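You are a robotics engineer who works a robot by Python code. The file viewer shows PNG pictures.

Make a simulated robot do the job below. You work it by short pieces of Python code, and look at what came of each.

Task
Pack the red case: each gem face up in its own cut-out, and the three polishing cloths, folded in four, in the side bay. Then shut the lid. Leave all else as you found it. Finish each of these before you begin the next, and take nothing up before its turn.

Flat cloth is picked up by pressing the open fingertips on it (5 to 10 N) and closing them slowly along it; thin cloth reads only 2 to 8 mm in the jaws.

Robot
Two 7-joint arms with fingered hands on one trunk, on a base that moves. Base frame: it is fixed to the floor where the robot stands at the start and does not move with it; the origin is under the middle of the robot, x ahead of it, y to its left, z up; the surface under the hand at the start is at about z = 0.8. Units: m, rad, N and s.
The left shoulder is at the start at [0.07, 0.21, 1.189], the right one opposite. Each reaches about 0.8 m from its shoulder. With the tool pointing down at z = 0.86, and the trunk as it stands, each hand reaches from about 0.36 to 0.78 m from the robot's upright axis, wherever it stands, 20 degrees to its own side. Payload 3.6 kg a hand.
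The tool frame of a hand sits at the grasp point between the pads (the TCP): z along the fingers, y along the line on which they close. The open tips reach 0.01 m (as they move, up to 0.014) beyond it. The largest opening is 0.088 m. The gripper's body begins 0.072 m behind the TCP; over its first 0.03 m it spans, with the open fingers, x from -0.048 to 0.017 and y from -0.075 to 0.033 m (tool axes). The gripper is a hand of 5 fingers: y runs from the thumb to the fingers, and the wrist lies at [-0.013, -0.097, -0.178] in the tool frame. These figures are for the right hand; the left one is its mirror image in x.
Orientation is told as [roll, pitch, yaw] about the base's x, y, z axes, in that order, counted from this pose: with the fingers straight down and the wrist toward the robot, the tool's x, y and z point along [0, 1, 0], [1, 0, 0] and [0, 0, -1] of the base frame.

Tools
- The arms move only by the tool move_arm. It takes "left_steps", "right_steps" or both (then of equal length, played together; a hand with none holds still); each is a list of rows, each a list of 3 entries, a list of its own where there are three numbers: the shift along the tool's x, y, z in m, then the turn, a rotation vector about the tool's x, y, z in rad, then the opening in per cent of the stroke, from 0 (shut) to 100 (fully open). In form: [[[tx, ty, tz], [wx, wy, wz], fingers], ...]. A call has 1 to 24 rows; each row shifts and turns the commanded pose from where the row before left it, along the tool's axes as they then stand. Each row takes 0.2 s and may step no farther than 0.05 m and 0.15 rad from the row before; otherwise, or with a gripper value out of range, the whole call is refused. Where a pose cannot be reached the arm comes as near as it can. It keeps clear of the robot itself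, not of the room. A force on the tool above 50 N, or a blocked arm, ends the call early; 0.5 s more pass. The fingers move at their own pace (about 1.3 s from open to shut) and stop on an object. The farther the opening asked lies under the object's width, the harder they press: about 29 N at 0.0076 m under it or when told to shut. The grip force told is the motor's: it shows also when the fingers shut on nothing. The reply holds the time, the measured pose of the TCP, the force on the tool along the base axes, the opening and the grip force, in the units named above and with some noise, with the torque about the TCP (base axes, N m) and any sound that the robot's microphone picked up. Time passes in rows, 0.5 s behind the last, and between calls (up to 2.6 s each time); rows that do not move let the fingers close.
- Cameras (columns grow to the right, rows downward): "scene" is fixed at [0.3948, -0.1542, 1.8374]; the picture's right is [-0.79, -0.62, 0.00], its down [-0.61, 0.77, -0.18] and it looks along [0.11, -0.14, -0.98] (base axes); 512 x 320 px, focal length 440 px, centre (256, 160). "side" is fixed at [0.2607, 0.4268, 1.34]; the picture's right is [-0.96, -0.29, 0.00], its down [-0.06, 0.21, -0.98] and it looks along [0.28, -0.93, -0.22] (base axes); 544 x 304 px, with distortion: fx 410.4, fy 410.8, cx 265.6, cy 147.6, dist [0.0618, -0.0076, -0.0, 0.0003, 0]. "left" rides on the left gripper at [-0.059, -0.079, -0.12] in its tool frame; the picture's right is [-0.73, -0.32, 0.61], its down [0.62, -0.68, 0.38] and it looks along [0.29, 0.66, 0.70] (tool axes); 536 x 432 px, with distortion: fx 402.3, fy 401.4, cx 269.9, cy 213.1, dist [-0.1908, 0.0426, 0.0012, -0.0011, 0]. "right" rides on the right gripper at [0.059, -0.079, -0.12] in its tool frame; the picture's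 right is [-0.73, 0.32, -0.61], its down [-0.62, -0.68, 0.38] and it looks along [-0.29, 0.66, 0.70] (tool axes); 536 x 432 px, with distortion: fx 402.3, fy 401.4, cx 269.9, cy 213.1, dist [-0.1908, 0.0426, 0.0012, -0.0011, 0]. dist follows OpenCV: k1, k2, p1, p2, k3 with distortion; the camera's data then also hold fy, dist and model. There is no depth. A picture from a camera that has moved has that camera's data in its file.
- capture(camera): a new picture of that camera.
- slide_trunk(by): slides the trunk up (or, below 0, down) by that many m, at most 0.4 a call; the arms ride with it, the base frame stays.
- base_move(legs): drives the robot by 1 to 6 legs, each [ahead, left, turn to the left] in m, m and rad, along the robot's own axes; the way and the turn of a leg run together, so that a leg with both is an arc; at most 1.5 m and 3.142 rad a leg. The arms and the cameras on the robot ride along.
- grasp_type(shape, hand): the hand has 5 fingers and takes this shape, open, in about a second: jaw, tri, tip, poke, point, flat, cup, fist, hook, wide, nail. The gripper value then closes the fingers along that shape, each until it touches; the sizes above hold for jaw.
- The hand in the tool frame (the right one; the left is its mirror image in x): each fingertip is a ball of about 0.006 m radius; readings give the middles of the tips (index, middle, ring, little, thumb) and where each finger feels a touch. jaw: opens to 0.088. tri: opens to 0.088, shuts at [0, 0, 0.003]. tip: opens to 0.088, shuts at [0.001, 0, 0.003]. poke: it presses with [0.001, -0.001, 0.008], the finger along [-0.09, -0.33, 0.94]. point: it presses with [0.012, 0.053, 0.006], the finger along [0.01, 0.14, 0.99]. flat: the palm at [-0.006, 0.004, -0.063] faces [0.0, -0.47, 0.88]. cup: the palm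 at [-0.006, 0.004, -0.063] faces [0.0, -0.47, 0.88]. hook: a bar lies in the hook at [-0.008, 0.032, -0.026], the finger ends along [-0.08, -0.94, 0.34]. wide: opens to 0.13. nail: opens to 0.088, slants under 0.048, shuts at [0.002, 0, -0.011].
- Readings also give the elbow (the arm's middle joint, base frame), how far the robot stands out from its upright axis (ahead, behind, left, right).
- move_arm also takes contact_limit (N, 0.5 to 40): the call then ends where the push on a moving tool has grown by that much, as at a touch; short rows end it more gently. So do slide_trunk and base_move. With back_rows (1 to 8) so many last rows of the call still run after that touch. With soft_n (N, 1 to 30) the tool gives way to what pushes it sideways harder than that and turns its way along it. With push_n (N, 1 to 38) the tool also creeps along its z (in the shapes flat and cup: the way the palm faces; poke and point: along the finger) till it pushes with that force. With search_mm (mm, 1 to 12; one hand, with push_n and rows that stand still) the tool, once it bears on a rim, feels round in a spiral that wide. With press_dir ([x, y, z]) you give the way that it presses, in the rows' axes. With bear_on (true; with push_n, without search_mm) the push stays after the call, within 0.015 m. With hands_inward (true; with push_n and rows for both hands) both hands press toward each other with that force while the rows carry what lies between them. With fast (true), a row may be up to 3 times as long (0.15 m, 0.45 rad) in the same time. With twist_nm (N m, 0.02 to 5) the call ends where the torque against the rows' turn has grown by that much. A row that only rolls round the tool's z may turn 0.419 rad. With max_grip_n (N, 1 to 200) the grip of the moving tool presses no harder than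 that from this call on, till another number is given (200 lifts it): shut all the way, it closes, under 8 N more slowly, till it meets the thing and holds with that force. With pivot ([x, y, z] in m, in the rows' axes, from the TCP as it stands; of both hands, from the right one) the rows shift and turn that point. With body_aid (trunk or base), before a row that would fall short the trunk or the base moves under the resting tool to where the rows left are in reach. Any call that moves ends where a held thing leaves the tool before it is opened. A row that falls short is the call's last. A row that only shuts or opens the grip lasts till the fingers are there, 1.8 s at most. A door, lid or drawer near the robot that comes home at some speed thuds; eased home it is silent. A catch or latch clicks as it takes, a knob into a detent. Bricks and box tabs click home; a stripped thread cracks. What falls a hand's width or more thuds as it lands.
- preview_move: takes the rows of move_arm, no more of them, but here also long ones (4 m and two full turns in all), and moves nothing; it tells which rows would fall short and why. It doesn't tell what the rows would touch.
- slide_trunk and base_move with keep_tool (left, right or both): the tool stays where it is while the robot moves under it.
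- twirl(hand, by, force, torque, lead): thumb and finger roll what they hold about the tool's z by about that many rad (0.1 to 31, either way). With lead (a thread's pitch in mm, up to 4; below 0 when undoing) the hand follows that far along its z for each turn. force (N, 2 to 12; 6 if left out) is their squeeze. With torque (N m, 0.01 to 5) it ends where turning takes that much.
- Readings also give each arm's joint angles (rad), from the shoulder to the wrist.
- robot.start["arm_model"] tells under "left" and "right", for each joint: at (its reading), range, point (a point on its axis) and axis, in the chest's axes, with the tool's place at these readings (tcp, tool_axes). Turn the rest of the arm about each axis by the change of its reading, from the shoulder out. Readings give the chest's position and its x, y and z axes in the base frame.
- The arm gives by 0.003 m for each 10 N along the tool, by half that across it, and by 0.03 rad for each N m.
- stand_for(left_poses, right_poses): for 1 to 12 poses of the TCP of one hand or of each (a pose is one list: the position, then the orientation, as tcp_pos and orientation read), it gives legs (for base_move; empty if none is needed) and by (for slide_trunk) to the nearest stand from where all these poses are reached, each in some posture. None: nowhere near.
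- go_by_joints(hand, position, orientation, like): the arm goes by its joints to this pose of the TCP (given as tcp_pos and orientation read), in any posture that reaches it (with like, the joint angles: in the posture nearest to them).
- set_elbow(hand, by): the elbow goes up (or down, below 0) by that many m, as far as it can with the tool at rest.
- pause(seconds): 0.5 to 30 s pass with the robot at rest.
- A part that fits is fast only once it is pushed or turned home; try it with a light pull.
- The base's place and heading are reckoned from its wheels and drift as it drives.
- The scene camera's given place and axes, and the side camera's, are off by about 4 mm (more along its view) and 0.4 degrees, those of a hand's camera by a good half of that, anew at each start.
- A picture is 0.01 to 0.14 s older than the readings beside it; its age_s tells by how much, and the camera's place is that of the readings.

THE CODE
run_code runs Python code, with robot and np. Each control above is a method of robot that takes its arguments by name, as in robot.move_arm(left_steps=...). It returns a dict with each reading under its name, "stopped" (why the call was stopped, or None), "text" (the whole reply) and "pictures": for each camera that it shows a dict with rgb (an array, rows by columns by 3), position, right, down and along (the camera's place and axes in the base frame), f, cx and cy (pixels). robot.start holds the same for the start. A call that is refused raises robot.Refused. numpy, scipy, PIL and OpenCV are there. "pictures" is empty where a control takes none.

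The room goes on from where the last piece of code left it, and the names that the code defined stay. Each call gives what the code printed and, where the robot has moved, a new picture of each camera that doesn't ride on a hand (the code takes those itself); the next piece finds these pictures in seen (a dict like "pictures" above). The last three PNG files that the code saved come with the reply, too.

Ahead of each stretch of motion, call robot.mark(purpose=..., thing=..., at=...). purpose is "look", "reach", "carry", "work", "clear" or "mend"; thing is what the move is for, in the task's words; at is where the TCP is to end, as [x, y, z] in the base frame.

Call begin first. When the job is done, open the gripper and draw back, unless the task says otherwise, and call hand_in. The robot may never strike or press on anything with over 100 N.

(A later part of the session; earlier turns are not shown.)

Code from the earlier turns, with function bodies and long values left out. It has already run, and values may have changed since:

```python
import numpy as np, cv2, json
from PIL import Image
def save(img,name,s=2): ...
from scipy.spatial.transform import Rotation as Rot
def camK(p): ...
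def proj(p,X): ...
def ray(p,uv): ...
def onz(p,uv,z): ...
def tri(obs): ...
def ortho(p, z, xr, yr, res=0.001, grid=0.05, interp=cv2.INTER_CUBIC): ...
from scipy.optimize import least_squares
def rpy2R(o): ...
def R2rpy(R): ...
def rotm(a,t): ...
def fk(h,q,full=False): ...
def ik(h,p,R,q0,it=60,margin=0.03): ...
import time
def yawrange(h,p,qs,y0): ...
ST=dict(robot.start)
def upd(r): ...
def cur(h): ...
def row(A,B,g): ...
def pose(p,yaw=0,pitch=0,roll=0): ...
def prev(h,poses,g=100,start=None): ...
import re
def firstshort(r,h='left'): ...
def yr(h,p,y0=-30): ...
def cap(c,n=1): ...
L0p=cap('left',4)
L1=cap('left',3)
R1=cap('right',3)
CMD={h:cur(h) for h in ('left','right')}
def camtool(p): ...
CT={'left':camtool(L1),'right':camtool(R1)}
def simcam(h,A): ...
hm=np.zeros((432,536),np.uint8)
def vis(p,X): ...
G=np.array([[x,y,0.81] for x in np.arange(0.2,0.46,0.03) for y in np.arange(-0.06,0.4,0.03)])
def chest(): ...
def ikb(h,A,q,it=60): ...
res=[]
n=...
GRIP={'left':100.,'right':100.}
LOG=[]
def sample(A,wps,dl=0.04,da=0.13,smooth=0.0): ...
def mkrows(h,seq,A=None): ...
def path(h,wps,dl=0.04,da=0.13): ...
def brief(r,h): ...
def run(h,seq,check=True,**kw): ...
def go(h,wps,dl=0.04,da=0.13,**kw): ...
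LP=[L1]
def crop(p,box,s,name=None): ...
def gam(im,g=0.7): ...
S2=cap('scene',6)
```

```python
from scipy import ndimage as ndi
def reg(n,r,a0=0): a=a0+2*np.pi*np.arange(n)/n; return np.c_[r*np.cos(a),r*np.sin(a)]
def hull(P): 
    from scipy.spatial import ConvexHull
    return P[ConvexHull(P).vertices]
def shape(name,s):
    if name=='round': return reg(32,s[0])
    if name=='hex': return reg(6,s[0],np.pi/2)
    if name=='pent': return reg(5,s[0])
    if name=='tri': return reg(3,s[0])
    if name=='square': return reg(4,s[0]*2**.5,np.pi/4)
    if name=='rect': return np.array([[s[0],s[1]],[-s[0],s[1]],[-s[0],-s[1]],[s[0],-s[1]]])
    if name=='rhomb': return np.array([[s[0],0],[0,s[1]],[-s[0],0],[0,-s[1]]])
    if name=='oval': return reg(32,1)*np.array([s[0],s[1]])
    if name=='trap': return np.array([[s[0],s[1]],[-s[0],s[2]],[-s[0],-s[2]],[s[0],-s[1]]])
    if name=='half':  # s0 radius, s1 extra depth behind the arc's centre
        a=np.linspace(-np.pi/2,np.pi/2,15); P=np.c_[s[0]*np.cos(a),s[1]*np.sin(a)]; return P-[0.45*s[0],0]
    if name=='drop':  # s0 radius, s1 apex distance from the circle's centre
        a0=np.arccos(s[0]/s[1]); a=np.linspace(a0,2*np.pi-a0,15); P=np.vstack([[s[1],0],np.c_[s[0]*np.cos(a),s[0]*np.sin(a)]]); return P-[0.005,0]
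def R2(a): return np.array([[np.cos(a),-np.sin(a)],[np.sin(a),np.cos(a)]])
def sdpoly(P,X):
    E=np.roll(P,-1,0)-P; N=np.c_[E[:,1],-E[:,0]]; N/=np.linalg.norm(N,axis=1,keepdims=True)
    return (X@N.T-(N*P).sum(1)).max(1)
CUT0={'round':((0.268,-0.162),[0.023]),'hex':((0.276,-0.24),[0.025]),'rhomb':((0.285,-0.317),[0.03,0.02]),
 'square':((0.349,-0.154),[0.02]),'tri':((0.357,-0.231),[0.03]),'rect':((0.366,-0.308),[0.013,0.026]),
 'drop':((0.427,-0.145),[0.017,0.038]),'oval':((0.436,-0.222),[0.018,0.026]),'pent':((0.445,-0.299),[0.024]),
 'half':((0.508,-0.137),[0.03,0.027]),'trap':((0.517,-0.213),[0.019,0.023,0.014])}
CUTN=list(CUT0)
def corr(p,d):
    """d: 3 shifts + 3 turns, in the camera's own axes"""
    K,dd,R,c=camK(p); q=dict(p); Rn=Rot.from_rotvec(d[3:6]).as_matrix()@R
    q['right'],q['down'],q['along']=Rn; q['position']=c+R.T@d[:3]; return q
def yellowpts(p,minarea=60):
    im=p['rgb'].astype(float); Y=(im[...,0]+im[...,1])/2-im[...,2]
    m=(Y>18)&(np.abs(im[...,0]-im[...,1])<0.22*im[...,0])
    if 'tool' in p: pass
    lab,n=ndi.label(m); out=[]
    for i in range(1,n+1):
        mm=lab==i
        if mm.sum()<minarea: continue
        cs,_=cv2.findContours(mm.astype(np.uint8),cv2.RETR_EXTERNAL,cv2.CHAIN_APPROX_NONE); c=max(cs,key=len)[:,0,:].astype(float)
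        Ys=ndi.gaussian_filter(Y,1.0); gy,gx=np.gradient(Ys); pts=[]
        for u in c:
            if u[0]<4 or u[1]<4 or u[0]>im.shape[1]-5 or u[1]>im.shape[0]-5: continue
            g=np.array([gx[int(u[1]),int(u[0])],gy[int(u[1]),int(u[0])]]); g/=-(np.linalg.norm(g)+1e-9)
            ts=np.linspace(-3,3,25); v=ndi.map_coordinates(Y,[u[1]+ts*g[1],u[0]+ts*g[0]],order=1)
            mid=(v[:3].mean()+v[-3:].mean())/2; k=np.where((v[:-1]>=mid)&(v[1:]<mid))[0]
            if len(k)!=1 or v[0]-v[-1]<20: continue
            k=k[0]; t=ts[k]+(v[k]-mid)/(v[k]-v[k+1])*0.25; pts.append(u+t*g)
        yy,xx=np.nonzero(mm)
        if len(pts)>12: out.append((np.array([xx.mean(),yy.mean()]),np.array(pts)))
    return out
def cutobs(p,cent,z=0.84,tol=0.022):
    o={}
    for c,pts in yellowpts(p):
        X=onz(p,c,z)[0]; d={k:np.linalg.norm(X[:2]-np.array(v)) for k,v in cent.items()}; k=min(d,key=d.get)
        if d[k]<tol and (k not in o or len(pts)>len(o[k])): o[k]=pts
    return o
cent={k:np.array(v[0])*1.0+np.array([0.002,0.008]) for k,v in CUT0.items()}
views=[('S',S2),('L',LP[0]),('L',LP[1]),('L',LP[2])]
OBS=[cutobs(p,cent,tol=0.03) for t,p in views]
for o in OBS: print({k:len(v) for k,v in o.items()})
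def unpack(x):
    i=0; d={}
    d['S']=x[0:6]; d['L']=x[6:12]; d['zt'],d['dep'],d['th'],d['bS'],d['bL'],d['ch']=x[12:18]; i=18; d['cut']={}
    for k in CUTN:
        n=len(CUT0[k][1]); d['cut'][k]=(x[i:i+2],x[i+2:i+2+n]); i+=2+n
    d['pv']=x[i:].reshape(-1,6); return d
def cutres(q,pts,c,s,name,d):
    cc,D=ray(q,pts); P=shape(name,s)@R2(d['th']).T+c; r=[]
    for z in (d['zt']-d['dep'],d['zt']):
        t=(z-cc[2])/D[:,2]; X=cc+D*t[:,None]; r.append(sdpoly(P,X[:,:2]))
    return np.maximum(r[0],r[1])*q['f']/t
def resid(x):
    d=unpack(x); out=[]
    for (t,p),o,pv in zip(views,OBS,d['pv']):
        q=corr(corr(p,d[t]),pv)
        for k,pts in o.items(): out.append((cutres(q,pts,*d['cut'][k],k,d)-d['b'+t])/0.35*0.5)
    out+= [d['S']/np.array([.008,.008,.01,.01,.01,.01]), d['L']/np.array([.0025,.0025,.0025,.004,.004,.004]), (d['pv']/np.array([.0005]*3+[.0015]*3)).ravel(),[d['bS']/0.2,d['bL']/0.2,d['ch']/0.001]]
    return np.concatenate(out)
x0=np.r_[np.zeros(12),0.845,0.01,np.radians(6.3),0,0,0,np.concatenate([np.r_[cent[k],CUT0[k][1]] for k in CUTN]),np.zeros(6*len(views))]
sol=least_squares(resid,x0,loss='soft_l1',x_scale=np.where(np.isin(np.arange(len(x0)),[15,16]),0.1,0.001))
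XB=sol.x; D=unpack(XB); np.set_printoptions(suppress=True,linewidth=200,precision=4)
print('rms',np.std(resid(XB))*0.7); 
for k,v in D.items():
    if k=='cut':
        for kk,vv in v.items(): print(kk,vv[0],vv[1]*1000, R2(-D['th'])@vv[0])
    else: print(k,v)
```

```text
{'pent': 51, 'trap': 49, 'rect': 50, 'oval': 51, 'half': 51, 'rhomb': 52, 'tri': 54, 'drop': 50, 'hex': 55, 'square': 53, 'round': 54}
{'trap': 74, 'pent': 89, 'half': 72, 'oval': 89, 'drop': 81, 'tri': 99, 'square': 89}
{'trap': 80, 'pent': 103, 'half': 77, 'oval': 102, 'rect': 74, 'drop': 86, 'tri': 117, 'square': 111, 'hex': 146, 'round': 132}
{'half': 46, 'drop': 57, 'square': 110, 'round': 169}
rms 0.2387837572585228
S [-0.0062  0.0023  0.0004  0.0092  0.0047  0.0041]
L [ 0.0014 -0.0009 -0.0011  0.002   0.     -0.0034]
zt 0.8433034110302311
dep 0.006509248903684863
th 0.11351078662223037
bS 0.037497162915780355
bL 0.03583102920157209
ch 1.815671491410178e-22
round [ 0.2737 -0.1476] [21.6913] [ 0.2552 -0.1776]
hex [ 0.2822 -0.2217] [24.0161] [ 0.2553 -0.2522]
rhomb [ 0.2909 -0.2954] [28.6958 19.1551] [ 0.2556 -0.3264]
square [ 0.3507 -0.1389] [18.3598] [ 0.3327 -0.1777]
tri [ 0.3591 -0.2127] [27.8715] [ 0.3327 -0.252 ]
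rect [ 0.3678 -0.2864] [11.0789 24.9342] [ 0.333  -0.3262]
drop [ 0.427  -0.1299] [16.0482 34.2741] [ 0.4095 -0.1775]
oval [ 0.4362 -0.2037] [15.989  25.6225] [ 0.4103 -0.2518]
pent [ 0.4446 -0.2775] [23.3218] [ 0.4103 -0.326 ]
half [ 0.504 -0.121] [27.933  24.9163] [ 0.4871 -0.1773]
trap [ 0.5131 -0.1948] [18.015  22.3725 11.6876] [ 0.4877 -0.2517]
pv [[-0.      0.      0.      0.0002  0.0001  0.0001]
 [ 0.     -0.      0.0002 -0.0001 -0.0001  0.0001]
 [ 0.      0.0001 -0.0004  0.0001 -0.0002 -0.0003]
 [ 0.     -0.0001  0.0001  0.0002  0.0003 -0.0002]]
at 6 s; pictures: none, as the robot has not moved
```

```python
def fixcam(p,t='L'): return corr(p,D[t])
def centroid(P):
    Q=np.roll(P,-1,0); w=P[:,0]*Q[:,1]-Q[:,0]*P[:,1]; return ((P+Q)*w[:,None]).sum(0)/(3*w.sum())
def gemfaces(name,g,T):
    """g: dict s,hb,hc,k1,k2 ; T=(pos of the bottom, R)"""
    P=shape(name,g['s']); c=centroid(P); n=len(P)
    def ring(k,z): Q=(P-c)*k+c; return np.c_[Q,np.full(n,z)]@T[1].T+T[0]
    return ring(1,0),ring(1,g['hb']),ring(g['k1'],g['hb']),ring(g['k2'],g['hb']+g['hc'])
SS=4
def render(p,name,g,T,box,sig):
    x0,y0,x1,y1=box; rings=gemfaces(name,g,T); n=len(rings[0]); c=np.array(p['position'])
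    uv=[(proj(p,r)-[x0,y0]+0.5)*SS-0.5 for r in rings]
    lab=np.zeros(((y1-y0)*SS,(x1-x0)*SS),np.uint8); grp=1 if n<=6 else (4 if n>20 else 2); ng=(n+grp-1)//grp
    def fill(pts,l): cv2.fillConvexPoly(lab,np.round(np.array(pts)*16).astype(np.int32),int(l),8,4)
    def front(a,b,cc): return np.dot(np.cross(b-a,cc-a),c-a)>0
    for i in range(n):
        j=(i+1)%n
        if front(rings[0][i],rings[0][j],rings[1][j]): fill([uv[0][i],uv[0][j],uv[1][j],uv[1][i]],3+(i//grp if not(i==n-1 and grp>1) else ng))
    fill(uv[1],1)
    for i in range(n):
        j=(i+1)%n
        if front(rings[2][i],rings[2][j],rings[3][j]): fill([uv[2][i],uv[2][j],uv[3][j],uv[3][i]],4+ng+(i//grp if not(i==n-1 and grp>1) else ng))
    fill(uv[3],2)
    nl=5+2*ng; H,W=y1-y0,x1-x0
    idx=(np.arange(H*SS)//SS)[:,None]*W+(np.arange(W*SS)//SS)[None,:]
    cov=np.bincount((idx*nl+lab).ravel(),minlength=H*W*nl).reshape(H,W,nl).astype(np.float32)/SS**2
    return cv2.GaussianBlur(cov,(0,0),sig)
def prep(p,name,g,T,occ=None,pad=9,out=2.5):
    uv=proj(p,np.vstack(gemfaces(name,g,T))); H,W=p['rgb'].shape[:2]
    box=(max(0,int(uv[:,0].min())-pad),max(0,int(uv[:,1].min())-pad),min(W,int(uv[:,0].max())+pad+1),min(H,int(uv[:,1].max())+pad+1))
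    sig=1.0 if 'tool' in p else 0.45
    cov=render(p,name,g,T,box,sig); ins=cov[...,0]<0.5; im=p['rgb'][box[1]:box[3],box[0]:box[2]].astype(np.float32)
    dist=ndi.distance_transform_edt(~ins); far=dist>out+1
    _,ix=ndi.distance_transform_edt(~far,return_indices=True); bg=cv2.GaussianBlur(im,(0,0),0.7)[ix[0],ix[1]]
    use=dist<=out
    if occ is not None: use&=~occ[box[1]:box[3],box[0]:box[2]]
    return dict(p=p,box=box,sig=sig,im=im,bg=bg,use=use,w=np.ones(use.sum(),np.float32))
CW=np.array([[1,-1,0],[.5,.5,-1],[.2,.2,.2]],np.float32).T
def synth(v,name,g,T,col=None):
    cov=render(v['p'],name,g,T,v['box'],v['sig'])[v['use']]; y=v['im'][v['use']]-cov[:,:1]*v['bg'][v['use']]; A=cov[:,1:]; w=v['w'][:,None]
    if col is None: col=np.linalg.solve((A*w).T@A+1e-3*np.eye(A.shape[1]),(A*w).T@y)
    return (y-A@col)@CW,col
def gnfit(build,x,steps,vs,name,occs=None,iters=10,prior=None,verbose=False):
    """build(x,i)->(g,T) for view i"""
    x=np.array(x,float); steps=np.array(steps,float); occs=occs or [None]*len(vs)
    for it in range(iters):
        Hs=np.zeros((len(x),len(x))); b=np.zeros(len(x)); rms=[]
        for i,(p,oc) in enumerate(zip(vs,occs)):
            v=prep(p,name,*build(x,i),oc,out=5 if it<iters//2 else 2.5)
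            if it<iters//3: 
                v['im']=cv2.GaussianBlur(v['im'],(0,0),1.5); v['sig']=np.hypot(v['sig'],1.5)
            if v['use'].sum()<30: continue
            for _ in range(2):
                r,col=synth(v,name,*build(x,i)); e=np.linalg.norm(r,axis=1); sc=25 if it<iters//2 else 12; v['w']=(1/(1+(e/sc)**2)).astype(np.float32)
            J=[]
            for k in range(len(x)):
                d=np.zeros(len(x)); d[k]=steps[k]
                J.append((synth(v,name,*build(x+d,i),col)[0]-synth(v,name,*build(x-d,i),col)[0]).ravel()/2)
            J=np.array(J).T; w=np.repeat(v['w'],3)/100./6
            Hs+=(J*w[:,None]).T@J; b+=(J*w[:,None]).T@r.ravel(); rms.append(round(float(np.sqrt((e**2).mean())),1))
        if prior is not None:
            x_0,sg=prior; wp=(steps/np.array(sg))**2; Hs+=np.diag(wp); b+=wp*(x-x_0)/steps
        dx=-np.linalg.solve(Hs+1e-3*np.eye(len(x)),b); dx=np.clip(dx*1.3,-8,8); x=x+dx*steps
        if verbose: print(it,rms,x)
    return x,rms
def Tz(x,y,z,a): return (np.array([x,y,z]),Rot.from_euler('z',a).as_matrix())
def overlay(p,items,s=4,box=None,pad=25,cuts=(),g=0.7):
    uvs=[[proj(p,r) for r in gemfaces(*it)] for it in items]
    cu=[[proj(p,np.c_[cutpoly(k),np.full(len(cutpoly(k)),z)]) for z in (D['zt'],D['zt']-D['dep'])] for k in cuts]
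    if box is None:
        al=np.vstack([np.vstack(u) for u in uvs+cu]); H,W=p['rgb'].shape[:2]
        box=(max(0,int(al[:,0].min())-pad),max(0,int(al[:,1].min())-pad),min(W,int(al[:,0].max())+pad),min(H,int(al[:,1].max())+pad))
    im=np.ascontiguousarray(gam(crop(p,box,s),g))
    for us,cols in [(u,[(0,255,0),(0,255,255),(255,0,255),(255,255,255)]) for u in uvs]+[(u,[(255,60,60),(255,160,0)]) for u in cu]:
        for u,c in zip(us,cols):
            cv2.polylines(im,[np.round(((u-box[:2]+0.5)*s-0.5)*16).astype(np.int32)],True,c,1,cv2.LINE_AA,4)
    return im
def cutpoly(k): return shape(k,D['cut'][k][1])@R2(D['th']).T+D['cut'][k][0]
def tile(ims,name,W=1500):
    rows=[];cur_=[];w=0
    for im in ims:
        if w+im.shape[1]>W and cur_: rows.append(cur_);cur_=[];w=0
        cur_.append(im);w+=im.shape[1]
    rows.append(cur_); Wm=max(sum(i.shape[1] for i in r) for r in rows); out=[]
    for r in rows:
        h=max(i.shape[0] for i in r); rr=np.hstack([np.pad(i,((0,h-i.shape[0]),(0,0),(0,0))) for i in r]); out.append(np.pad(rr,((0,0),(0,Wm-rr.shape[1]),(0,0))))
    Image.fromarray(np.vstack(out)).save(name)
def handocc(p,thr=62):
    im=cv2.GaussianBlur(p['rgb'],(0,0),0.8).astype(int); sat=im.max(2)-im.min(2)
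    m=(sat<0.25*im.max(2)+3)&(cv2.dilate(hm,np.ones((9,9),np.uint8))>0)&(im.max(2)<115)
    return ndi.binary_dilation(ndi.binary_opening(m,iterations=2),iterations=3)
Sc=fixcam(S2,'S'); La=fixcam(LP[1]); Lb=fixcam(LP[2])
for nm,uvL,uvS in (('round',(180+1043/5,100+737/5),(180+438/6,130+1022/6)),('hex',(180+903/5,100+222/5),(180+128/6,130+1005/6))):
    print(tri([(Lb,np.array(uvL)-.4),(Sc,np.array(uvS)-.4)]))
print('orange corner',tri([(Lb,(912/2,158/2)),(Sc,(180+55/6-.4,130+687/6-.4)),(La,(280+58/4-.4,100+537/4-.4))]))
```

```text
(array([ 0.3181, -0.0294,  0.8124]), [array([ 0.2, -0.1]), array([0. , 0.1])])
(array([0.4129, 0.0375, 0.8149]), [array([-0.1,  0.1]), array([-0. , -0.1])])
orange corner (array([ 0.5113, -0.0327,  0.7945]), [array([-0.9,  0. ]), array([ 0.1, -0.1]), array([ 0.4, -0.4])])
at 6 s; pictures: none, as the robot has not moved
```

```python
ZT=0.794
GEM={}
def gem0(k,cl=0.0017):
    s=np.array(D['cut'][k][1]).copy()
    f={'round':[1],'hex':[1/np.cos(np.pi/6)],'pent':[1/np.cos(np.pi/5)],'tri':[2],'square':[1],'rect':[1,1],'rhomb':[1.8,1.2],'oval':[1,1],'trap':[1,1.35,0.75],'half':[1.6,1.05],'drop':[1,2.1]}[k]
    return dict(s=s-cl*np.array(f),hb=0.019,hc=0.006,k1=0.9,k2=0.5)
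def initang(p,k,g,xy,occ,z=None,n=36):
    per={'round':1,'hex':60,'pent':72,'tri':120,'square':90,'rect':180,'rhomb':180,'oval':180}.get(k,360); best=[]
    for a in np.arange(0,per,8):
        T=Tz(xy[0],xy[1],ZT,np.radians(a)); v=prep(p,k,g,T,occ,out=5); r,_=synth(v,k,g,T); best.append((np.abs(r).mean(),a))
    return np.radians(min(best)[1])
t=time.time()
ob=handocc(LP[2]); oa=handocc(LP[1]); items=[]
for k,uv,vs,oc in (('round',(1043,737),[Lb,Sc],[ob,None]),('hex',(903,222),[Lb,Sc],[ob,None]),('trap',(905,1140),[Lb],[ob]),('rect',(555,535),[Lb],[ob]),('drop',(530,195),[Lb],[ob]),('square',(143,172),[Lb,La],[ob,None]),('pent',(340,858),[Lb],[ob])):
    g=gem0(k); xy=onz(Lb,(180+uv[0]/5-.4,100+uv[1]/5-.4),ZT+0.02)[0]; a=initang(Lb,k,g,xy,ob); ns=len(g['s'])
    def build(x,i): return dict(s=x[8:],hb=x[4],hc=x[5],k1=x[6],k2=x[7]),Tz(x[0],x[1],x[2],x[3])
    x0=np.r_[xy[0],xy[1],ZT,a,0.019,0.006,0.9,0.5,g['s']]
    x,rms=gnfit(build,x0,[3e-4,3e-4,3e-4,0.015,3e-4,3e-4,0.015,0.015]+[3e-4]*ns,vs,k,oc,iters=12,prior=(x0,[.01,.01,.003 if len(vs)>1 else 0.0003,1,.005,.003,.05,.1]+[.002]*ns))
    GEM[k]=dict(g=build(x,0)[0],x=x[:4]); items.append((k,*build(x,0)))
    print(k,x[:3],round(np.degrees(x[3]),1),'hb,hc',x[4:6]*1000,'k',x[6:8],'s',x[8:]*1000,'cut',D['cut'][k][1]*1000,rms)
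print(time.time()-t)
tile([overlay(Lb,[it],6,pad=10) for it in items],'a.png')
```

```text
round [ 0.3181 -0.0296  0.7935] 2.5 hb,hc [23.1348  6.2097] k [0.8776 0.4858] s [20.8941] cut [21.6913] [7.5, 15.6]
hex [0.4131 0.0378 0.7967] 2.1 hb,hc [21.3904  8.4485] k [0.8993 0.5141] s [22.37] cut [24.0161] [9.0, 20.1]
trap [ 0.2396 -0.0319  0.7941] 20.0 hb,hc [19.3851  7.8183] k [0.9115 0.4851] s [17.0575 20.7337 11.1143] cut [18.015  22.3725 11.6876] [6.6]
rect [0.3282 0.0927 0.7942] 140.2 hb,hc [23.696   5.3291] k [0.9548 0.7606] s [ 9.5565 22.5157] cut [11.0789 24.9342] [12.5]
drop [0.4075 0.1391 0.794 ] 8.6 hb,hc [20.4197  6.8155] k [0.92  0.572] s [15.0005 31.5078] cut [16.0482 34.2741] [7.9]
square [0.3991 0.2831 0.7958] 62.3 hb,hc [19.6623  3.3859] k [0.9212 0.8391] s [16.9249] cut [18.3598] [7.7, 8.0]
pent [0.2458 0.1161 0.794 ] 46.6 hb,hc [20.124   6.6541] k [0.8518 0.4966] s [21.7724] cut [23.3218] [8.0]
5.610711336135864
at 6 s; pictures: a.png
```

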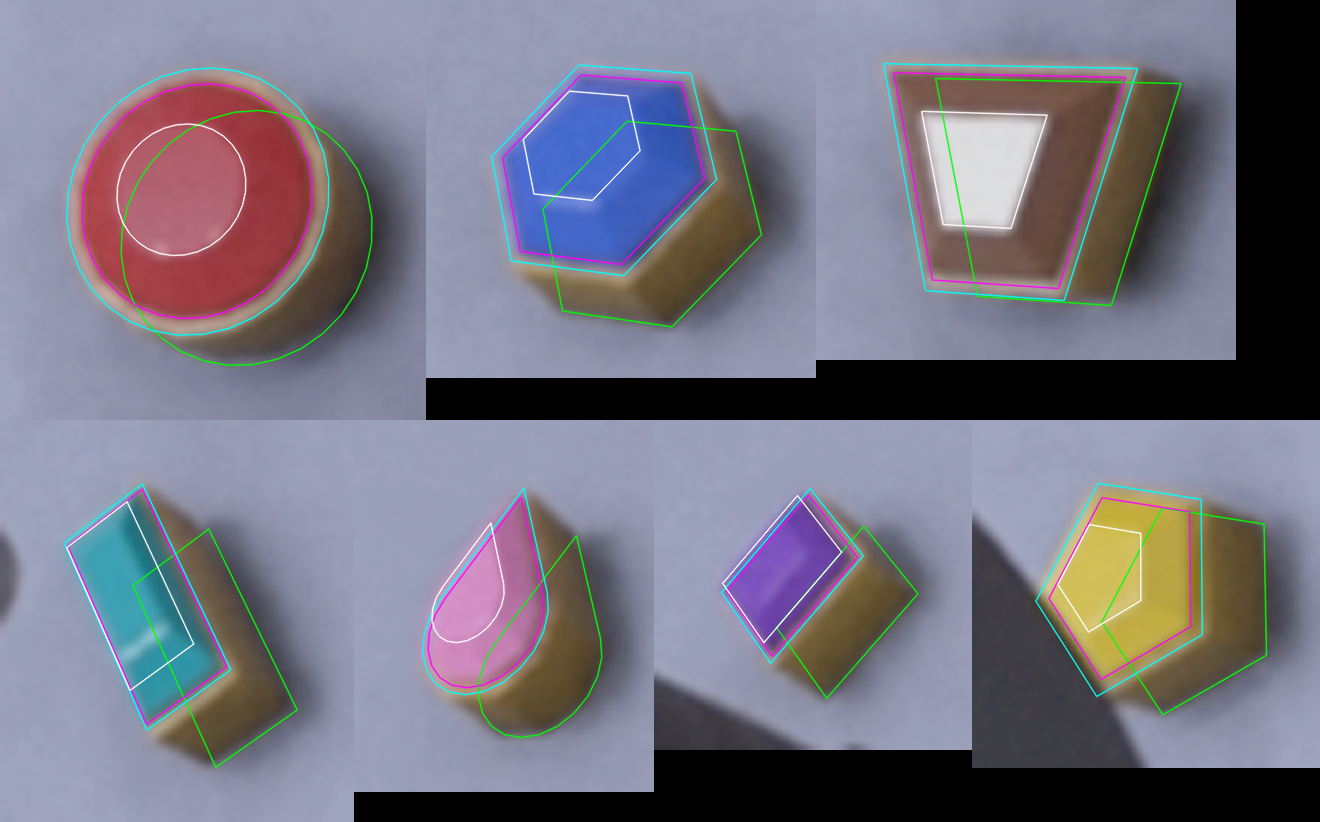

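```python
robot.mark(purpose='reach',thing='red round gem',at=[0.318,-0.03,0.813])
r=upd(robot.grasp_type(shape='tri',hand='left')); print(r['left_fingertips'],r['left_grip_width'])
r=go('left',[(pose([0.312,-0.035,0.92],15),64),(pose([0.318,-0.0316,0.865],8),64)])
print(r['left_fingertips'])
LP.append(cap('left',4)); save(gam(LP[-1]['rgb']),'l1.png',2)
```

```text
[[-0.0065, 0.0488, 0.0021], [0.0069, 0.05, 0.0034], [0.0212, -0.0069, -0.0415], [0.0301, -0.007, -0.0489], [-0.0001, -0.0498, 0.0005]] 0.0862
left t 9.6 pos [ 0.3168 -0.0295  0.864 ] rpy [0.  0.1 8. ] err mm [-1.2  2.1 -1. ] deg [-0.   0.1  0. ] F [0.2, 0.2, 0.5] w 0.0563 gf 0.0 stop None
    ["left joints allow a turn about the tool's z of: [1.047, -1.222]"]
[[-0.0073, 0.0333, 0.0041], [0.0076, 0.0339, 0.0033], [0.0219, -0.0062, -0.0455], [0.0301, -0.007, -0.0521], [-0.0003, -0.0344, 0.0026]]
at 10 s; pictures: scene, side, l1.png
```

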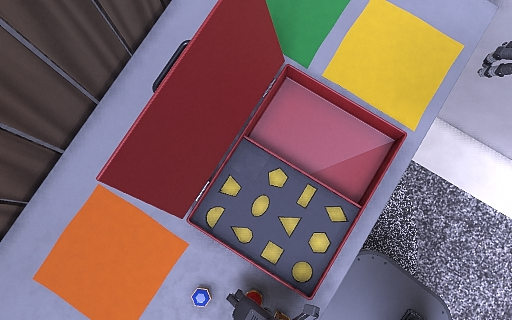

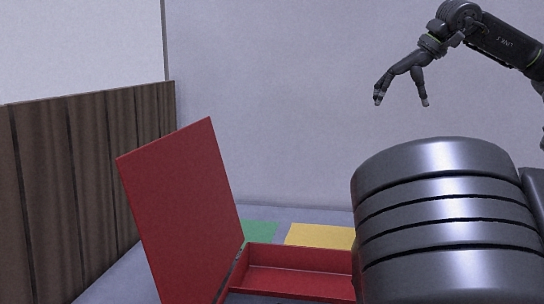

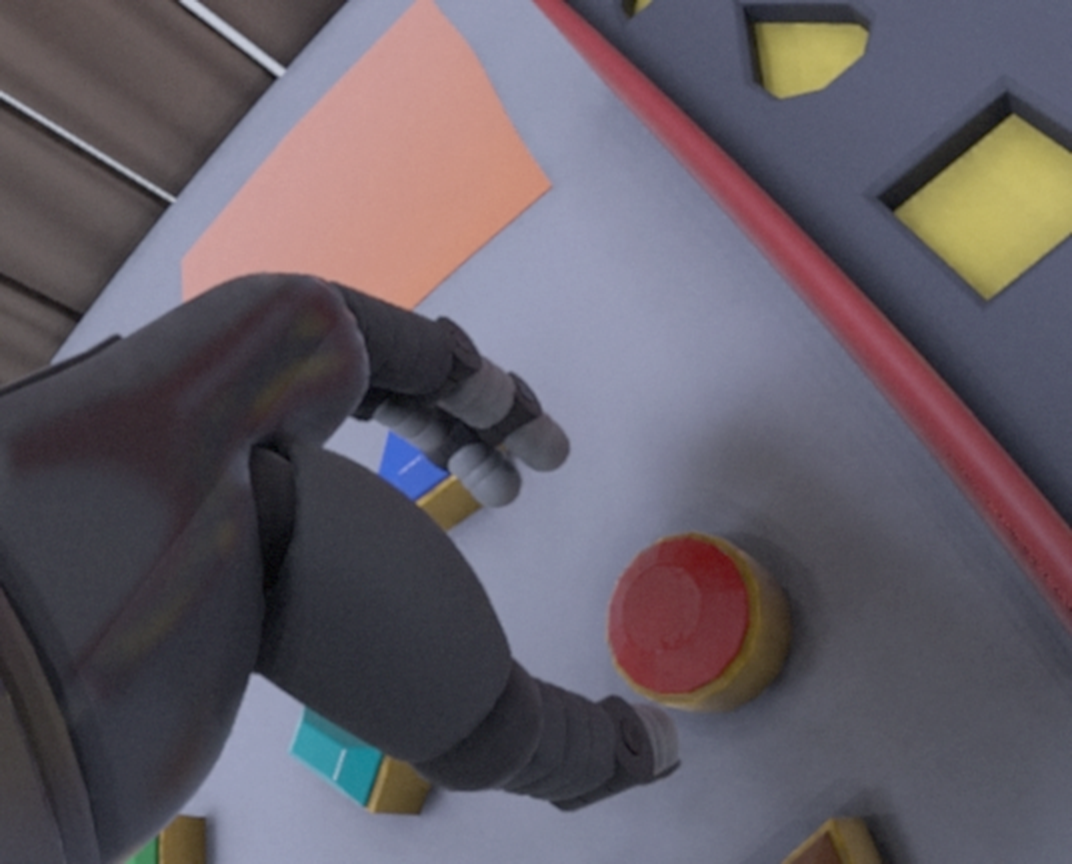

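```python
def cap(c,n=1):
    ps=[];T=[]
    for _ in range(n):
        r=upd(robot.capture(camera=c)); ps.append(r['pictures'][c])
        if c in ('left','right'): T.append(cur(c))
    p=dict(ps[-1])
    if n>1:
        p['rgb']=np.clip(np.mean([q['rgb'].astype(float) for q in ps],0)+0.5,0,255).astype(np.uint8)
        for k in ('position','right','down','along'): p[k]=np.mean([q[k] for q in ps],0)
    if T:
        p['tool']=(np.mean([t[0] for t in T],0),Rot.from_matrix([t[1] for t in T]).mean().as_matrix()); p['tips']=np.array(ST[c+'_fingertips'])
        p['spread']=(np.std([t[0] for t in T],0),np.std([q['position'] for q in ps],0))
    return p
pp=cap('left',8); print(pp['spread'],pp['tool'][0],np.degrees(R2rpy(pp['tool'][1])),camtool(pp)); LP[-1]=pp
Lc=fixcam(pp)
im=np.ascontiguousarray(gam(crop(Lc,(200,160,420,420),5)))
for tp in pp['tips'][[0,1,4]]:
    X=pp['tool'][0]+pp['tool'][1]@tp; uv=proj(Lc,X)[0]; rad=402*0.006/np.linalg.norm(X-Lc['position'])
    cv2.circle(im,tuple(np.round((uv-[200,160]+.5)*5-.5).astype(int).tolist()),int(rad*5),(255,255,0),1)
k='round'; g=GEM[k]['g']
def build(x,i): return dict(s=x[7:],hb=x[3],hc=x[4],k1=x[5],k2=x[6]),Tz(x[0],x[1],x[2],0)
x0=np.r_[0.318,-0.0296,ZT,0.02,0.0065,0.9,0.5,0.0203]
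x,rms=gnfit(build,x0,[3e-4]*5+[0.015,0.015,3e-4],[Lb,Lc],k,[ob,None],iters=12); print(x,rms)
tile([im,overlay(Lc,[(k,*build(x,0))],4,pad=10)],'a.png',1700)
Image.fromarray(overlay(Lc,[],6,box=(360,0,536,170),cuts=['square','drop'])).save('b.png')
```

```text
(array([0., 0., 0.]), array([0., 0., 0.])) [ 0.3168 -0.0295  0.864 ] [0.     0.1146 8.0214] (array([[-0.7259, -0.3236,  0.6069],
       [ 0.6241, -0.6809,  0.3833],
       [ 0.2892,  0.657 ,  0.6962]]), array([-0.0583, -0.0795, -0.1205]))
[ 0.3175 -0.0316  0.8024  0.0182  0.0073  0.9098  0.5006  0.0202] [8.4, 7.5]
at 10 s; pictures: a.png, b.png
```

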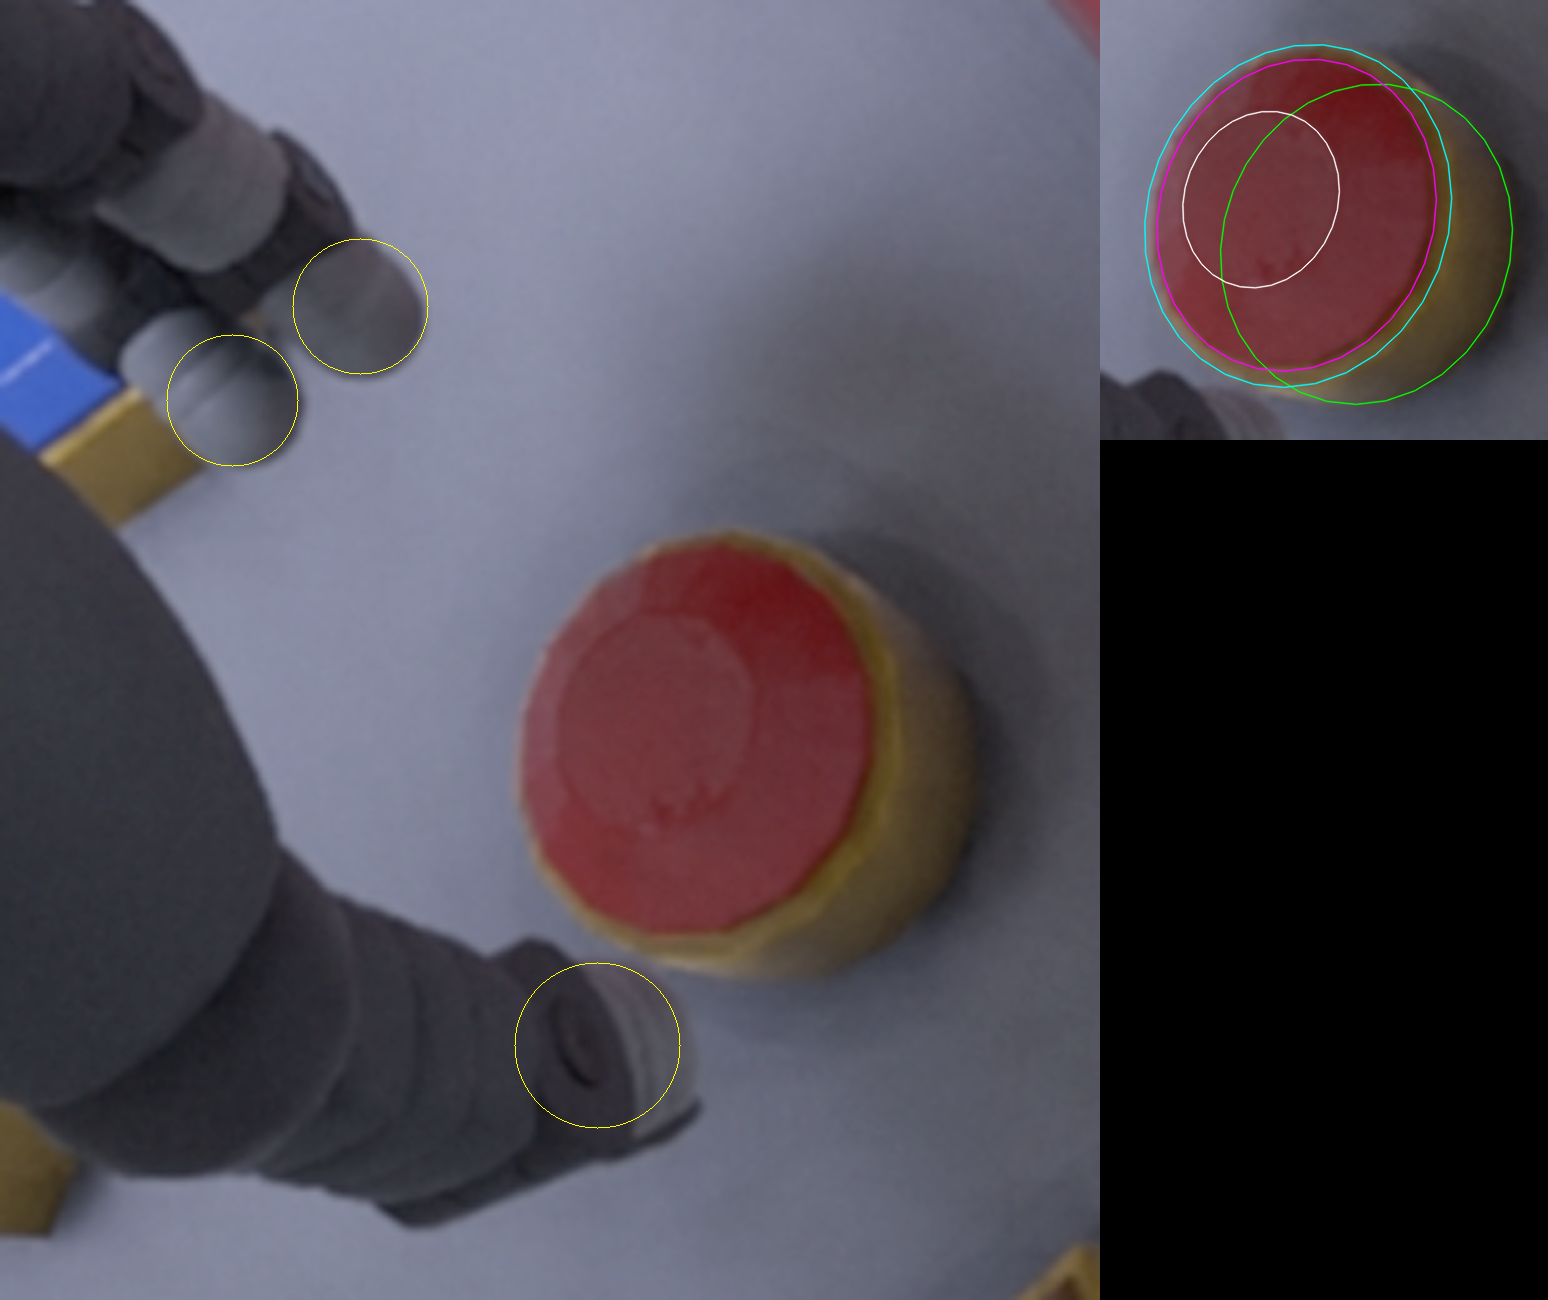

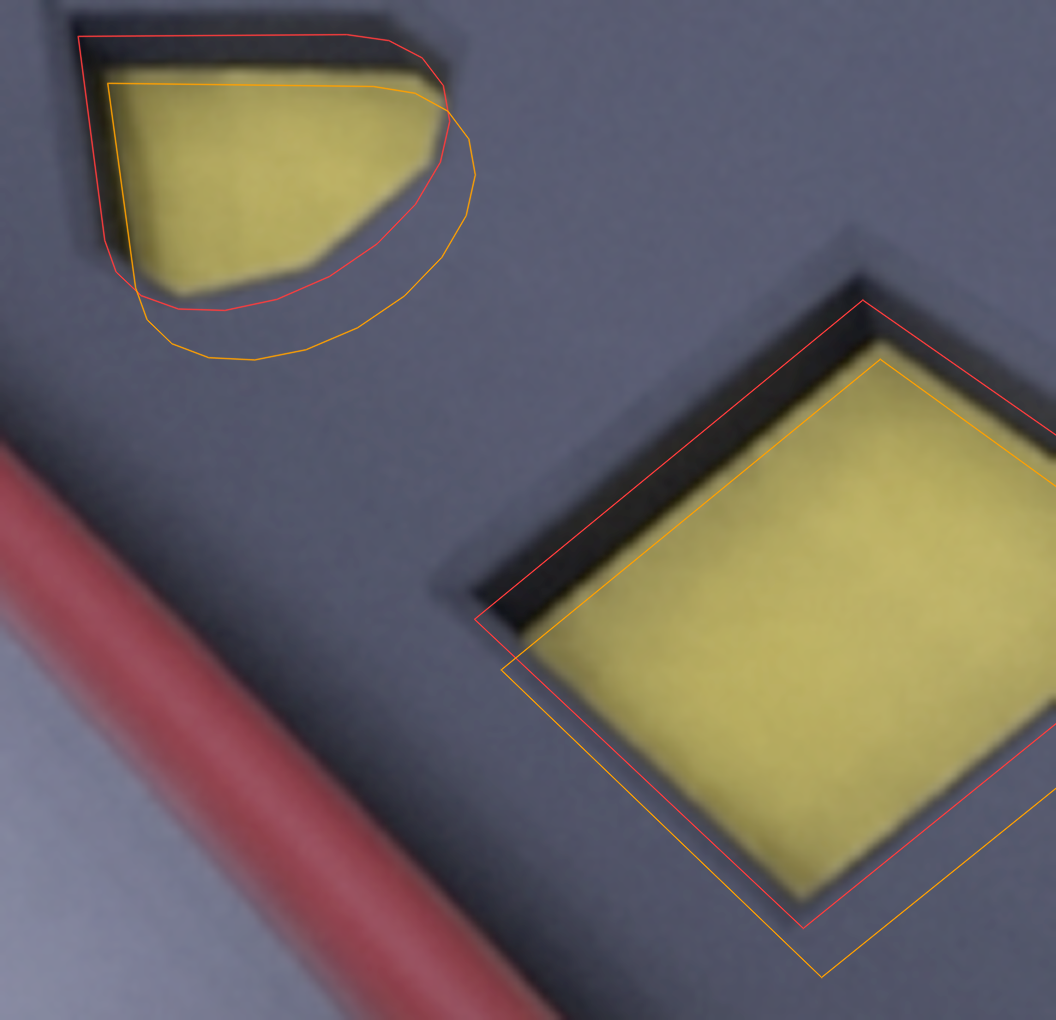

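```python
a=robot.capture(camera='left')['pictures']['left']['rgb']; b=robot.capture(camera='left')['pictures']['left']['rgb']; print('same pictures',np.abs(a.astype(int)-b).mean())
ims=[gam(ortho(q,D['zt'],(0.39,0.47),(-0.17,-0.09),res=0.00016,grid=0)) for q in (Lc,La,Sc)]
ims+=[gam(ortho(q,D['zt'],(0.465,0.545),(-0.16,-0.08),res=0.00016,grid=0)) for q in (La,fixcam(L1))]
ims+=[gam(ortho(La,D['zt'],(0.395,0.475),(-0.245,-0.165),res=0.00016,grid=0))]
tile(ims,'a.png',1510)
Image.fromarray(gam(crop(Lc,(250,70,290,110),20))).save('b.png')
```

```text
same pictures 2.4362447024138567
at 10 s; pictures: a.png, b.png
```

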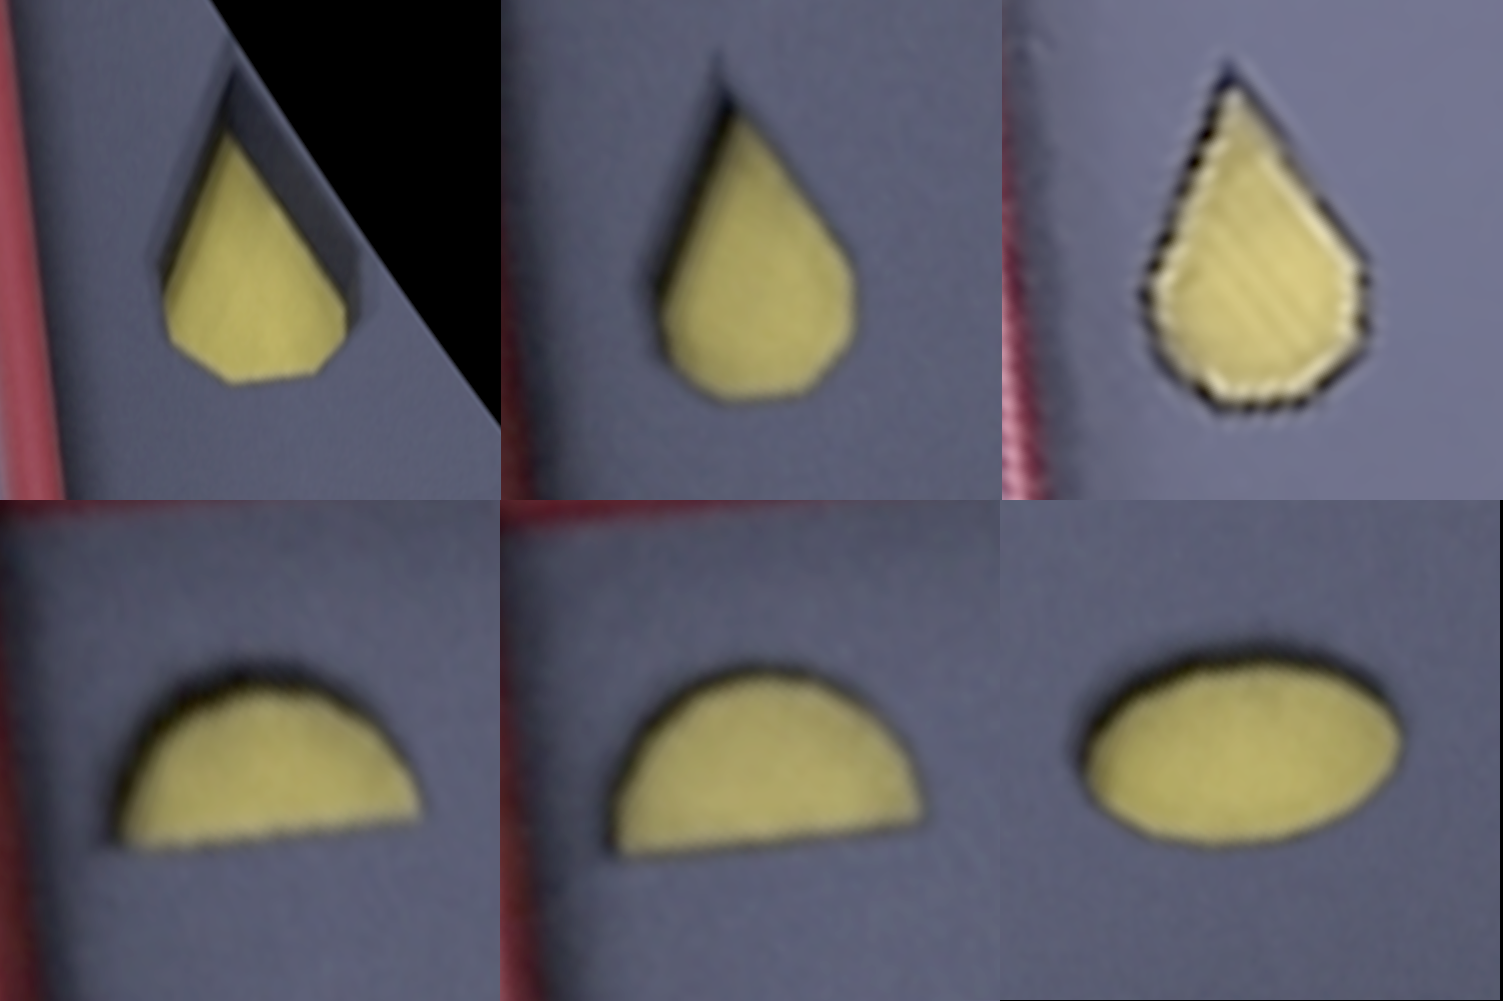

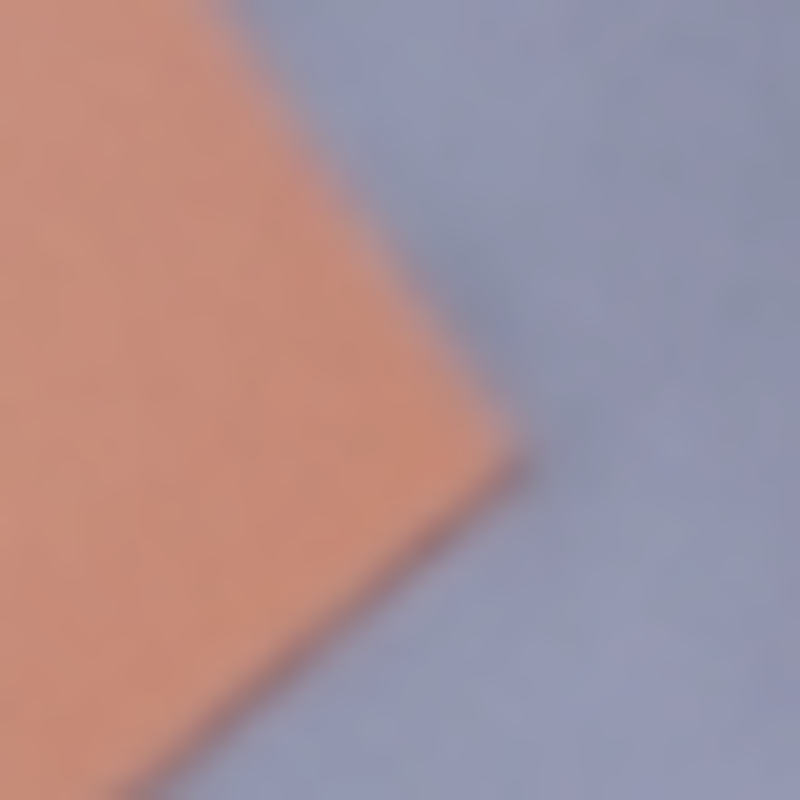

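```python
_shape=shape
def shape(name,s):
    if name=='drop':
        a=np.radians([67.5,112.5,157.5,202.5,247.5,292.5]); return np.vstack([[s[1],0],np.c_[s[0]*np.cos(a),s[0]*np.sin(a)]])-[0.005,0]
    return _shape(name,s)
def cutres(q,pts,c,s,name,d):
    cc,Dr=ray(q,pts); P=shape(name,s)@R2(d['th']).T+c; r=[]
    for z,o in ((d['zt']-d['dep'],0),(d['zt']+0.002,0.002),(d['zt'],0)):
        t=(z-cc[2])/Dr[:,2]; X=cc+Dr*t[:,None]; r.append(sdpoly(P,X[:,:2])-o)
    sc=np.clip(np.abs(Dr[:,2]),0.6,1)**0.5
    return np.max(r,0)*q['f']/t*sc
def topcenter(p,k,xy,occ=None,a=0):
    g=dict(GEM[k]['g'],hb=0.0185,hc=0.007,k1=0.9,k2=0.5)
    b=lambda x,i:(dict(g,s=g['s']*x[2]),Tz(x[0],x[1],0.799,x[3]))
    x,rms=gnfit(b,[xy[0],xy[1],1,a],[3e-4,3e-4,0.01,0.02],[p],k,[occ],iters=9,prior=([xy[0],xy[1],1,a],[.02,.02,.05,.1]))
    return proj(p,[x[0],x[1],0.799+0.021])[0],x,rms
PT={'red':{},'blue':{},'oc':{}}
for i,q,oc in ((0,Sc,None),(3,Lb,ob),(4,Lc,None)):
    uv,x,rms=topcenter(q,'round',[0.3178,-0.031],oc); print(uv,x,rms); PT['red'][i]=uv
for i,q,oc in ((0,Sc,None),(3,Lb,ob)):
    uv,x,rms=topcenter(q,'hex',[0.413,0.037],oc,0.04); print(uv,x,rms); PT['blue'][i]=uv
PT['oc']={0:np.array([180+55/6-.42,130+687/6-.42]),2:np.array([280+58/4-.38,100+537/4-.38]),3:np.array([913/2-.25,158/2-.25]),4:np.array([250+540/20-.5,70+457/20-.5])}
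TIPS=[(4,pp['tips'][0],np.array([200+358/5-.4,160+311/5-.4])),(4,pp['tips'][1],np.array([200+235/5-.4,160+405/5-.4]))]
views=[('S',S2),('L',LP[0]),('L',LP[1]),('L',LP[2]),('L',LP[3])]
def cents(): return {k:D['cut'][k][0] for k in CUTN}
OBS=OBS[:4]+[{k:v for k,v in cutobs(Lc,cents()).items() if k in ('square','drop')}]
print({k:len(v) for k,v in OBS[-1].items()})
NP=18+sum(2+len(CUT0[k][1]) for k in CUTN)
def resid(x):
    d=unpack(x); out=[]; qs=[]
    for (t,p),o,pv in zip(views,OBS,d['pv']):
        q=corr(corr(p,d[t]),pv); qs.append(q)
        for k,pts in o.items(): out.append((cutres(q,pts,*d['cut'][k],k,d)-d['b'+t])/0.35*0.4)
    for nm,o in PT.items():
        X,e=tri2([(qs[i],uv) for i,uv in o.items()]); out.append(e.ravel()/(0.25 if nm!='oc' else 0.4)); d['pt_'+nm]=X
    for i,tp,uv in TIPS:
        p=views[i][1]; out.append((proj(corr(p,d['L']),p['tool'][0]+p['tool'][1]@tp)[0]-uv)/1.0)
    out+= [d['S']/np.array([.008,.008,.01,.01,.01,.01]), d['L']/np.array([.0025,.0025,.0025,.004,.004,.004]), (d['pv']/np.array([.0005]*3+[.0012]*3)).ravel(),[d['bS']/0.2,d['bL']/0.2,d['ch']/0.001]]
    resid.d=d
    return np.concatenate(out)
def tri2(obs):
    A=np.zeros((3,3));b=np.zeros(3)
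    for p,uv in obs:
        c,Dr=ray(p,uv); Dr=Dr[0]; M=(np.eye(3)-np.outer(Dr,Dr))/np.linalg.norm(c-[0.35,0,0.8])**2; A+=M; b+=M@c
    X=np.linalg.solve(A,b); return X,np.array([proj(p,X)[0]-uv for p,uv in obs])
def bundle(show=True):
    global XB,D
    x0=np.r_[XB,np.zeros(NP+6*len(views)-len(XB))]
    sol=least_squares(resid,x0,loss='soft_l1',x_scale=np.where(np.isin(np.arange(len(x0)),[15,16]),0.1,0.001),max_nfev=25)
    XB=sol.x; print('rms',np.std(resid(XB))); D=resid.d
    sd=np.sqrt(np.diag(np.linalg.inv(sol.jac.T@sol.jac))); print('sd',sd[6:15])
    for k,v in D.items():
        if k=='cut':
            for kk,vv in v.items(): print(kk,vv[0],vv[1]*1000, R2(-D['th'])@vv[0])
        elif k!='pv' or show: print(k,v)
bundle()
```

```text
[252.6317 300.26  ] [ 0.3184 -0.0299  0.9892  0.0293] [16.3]
[385.9341 245.0987] [ 0.3179 -0.0299  0.9889 -0.0262] [7.1]
[336.0394 306.2738] [ 0.3187 -0.0306  0.9853 -0.0125] [7.3]
[200.4085 297.2238] [0.4134 0.0376 1.     0.0328] [20.1]
[357.5857 141.4288] [0.4132 0.0382 1.0062 0.0404] [9.4]
{'drop': 145, 'square': 169}
rms 0.2826044089669245
sd [0.0005 0.0005 0.0012 0.002  0.002  0.0027 0.0012 0.0002 0.0039]
S [-0.005   0.0029  0.0015  0.0082  0.0047  0.0015]
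L [ 0.0011 -0.001  -0.0017  0.0003 -0.0014 -0.0051]
zt 0.8458199033564333
dep 0.007560145089963907
th 0.11233908896808194
bS 0.013871803158220921
bL 0.08540506252455594
ch -1.255886021245253e-22
round [ 0.2739 -0.1483] [21.6253] [ 0.2556 -0.178 ]
hex [ 0.2822 -0.2221] [23.9601] [ 0.2555 -0.2524]
rhomb [ 0.2906 -0.2957] [28.794  19.2343] [ 0.2557 -0.3264]
square [ 0.3506 -0.1398] [18.3602] [ 0.3327 -0.1782]
tri [ 0.3588 -0.2134] [27.9022] [ 0.3326 -0.2523]
rect [ 0.3673 -0.2869] [11.1904 24.9455] [ 0.3328 -0.3263]
drop [ 0.4263 -0.1311] [16.4943 34.3761] [ 0.4089 -0.1781]
oval [ 0.4356 -0.2047] [16.1468 25.5826] [ 0.4099 -0.2522]
pent [ 0.4439 -0.2782] [23.3885] [ 0.4099 -0.3262]
half [ 0.5035 -0.1223] [28.4544 24.9404] [ 0.4866 -0.178 ]
trap [ 0.5123 -0.1961] [18.2392 22.3914 11.566 ] [ 0.4871 -0.2523]
pv [[-0.      0.      0.      0.0001  0.0001  0.    ]
 [ 0.0001 -0.0001  0.0002 -0.0003 -0.0001  0.0003]
 [-0.0001 -0.0001 -0.0002 -0.0004 -0.0002 -0.0002]
 [ 0.     -0.0001 -0.0001  0.0002 -0.0002  0.0001]
 [ 0.      0.0002 -0.0001  0.0006  0.0004 -0.0005]]
pt_red [ 0.3185 -0.0306  0.8201]
pt_blue [0.4133 0.0363 0.8222]
pt_oc [ 0.5097 -0.036   0.7986]
at 10 s; pictures: none, as the robot has not moved
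```

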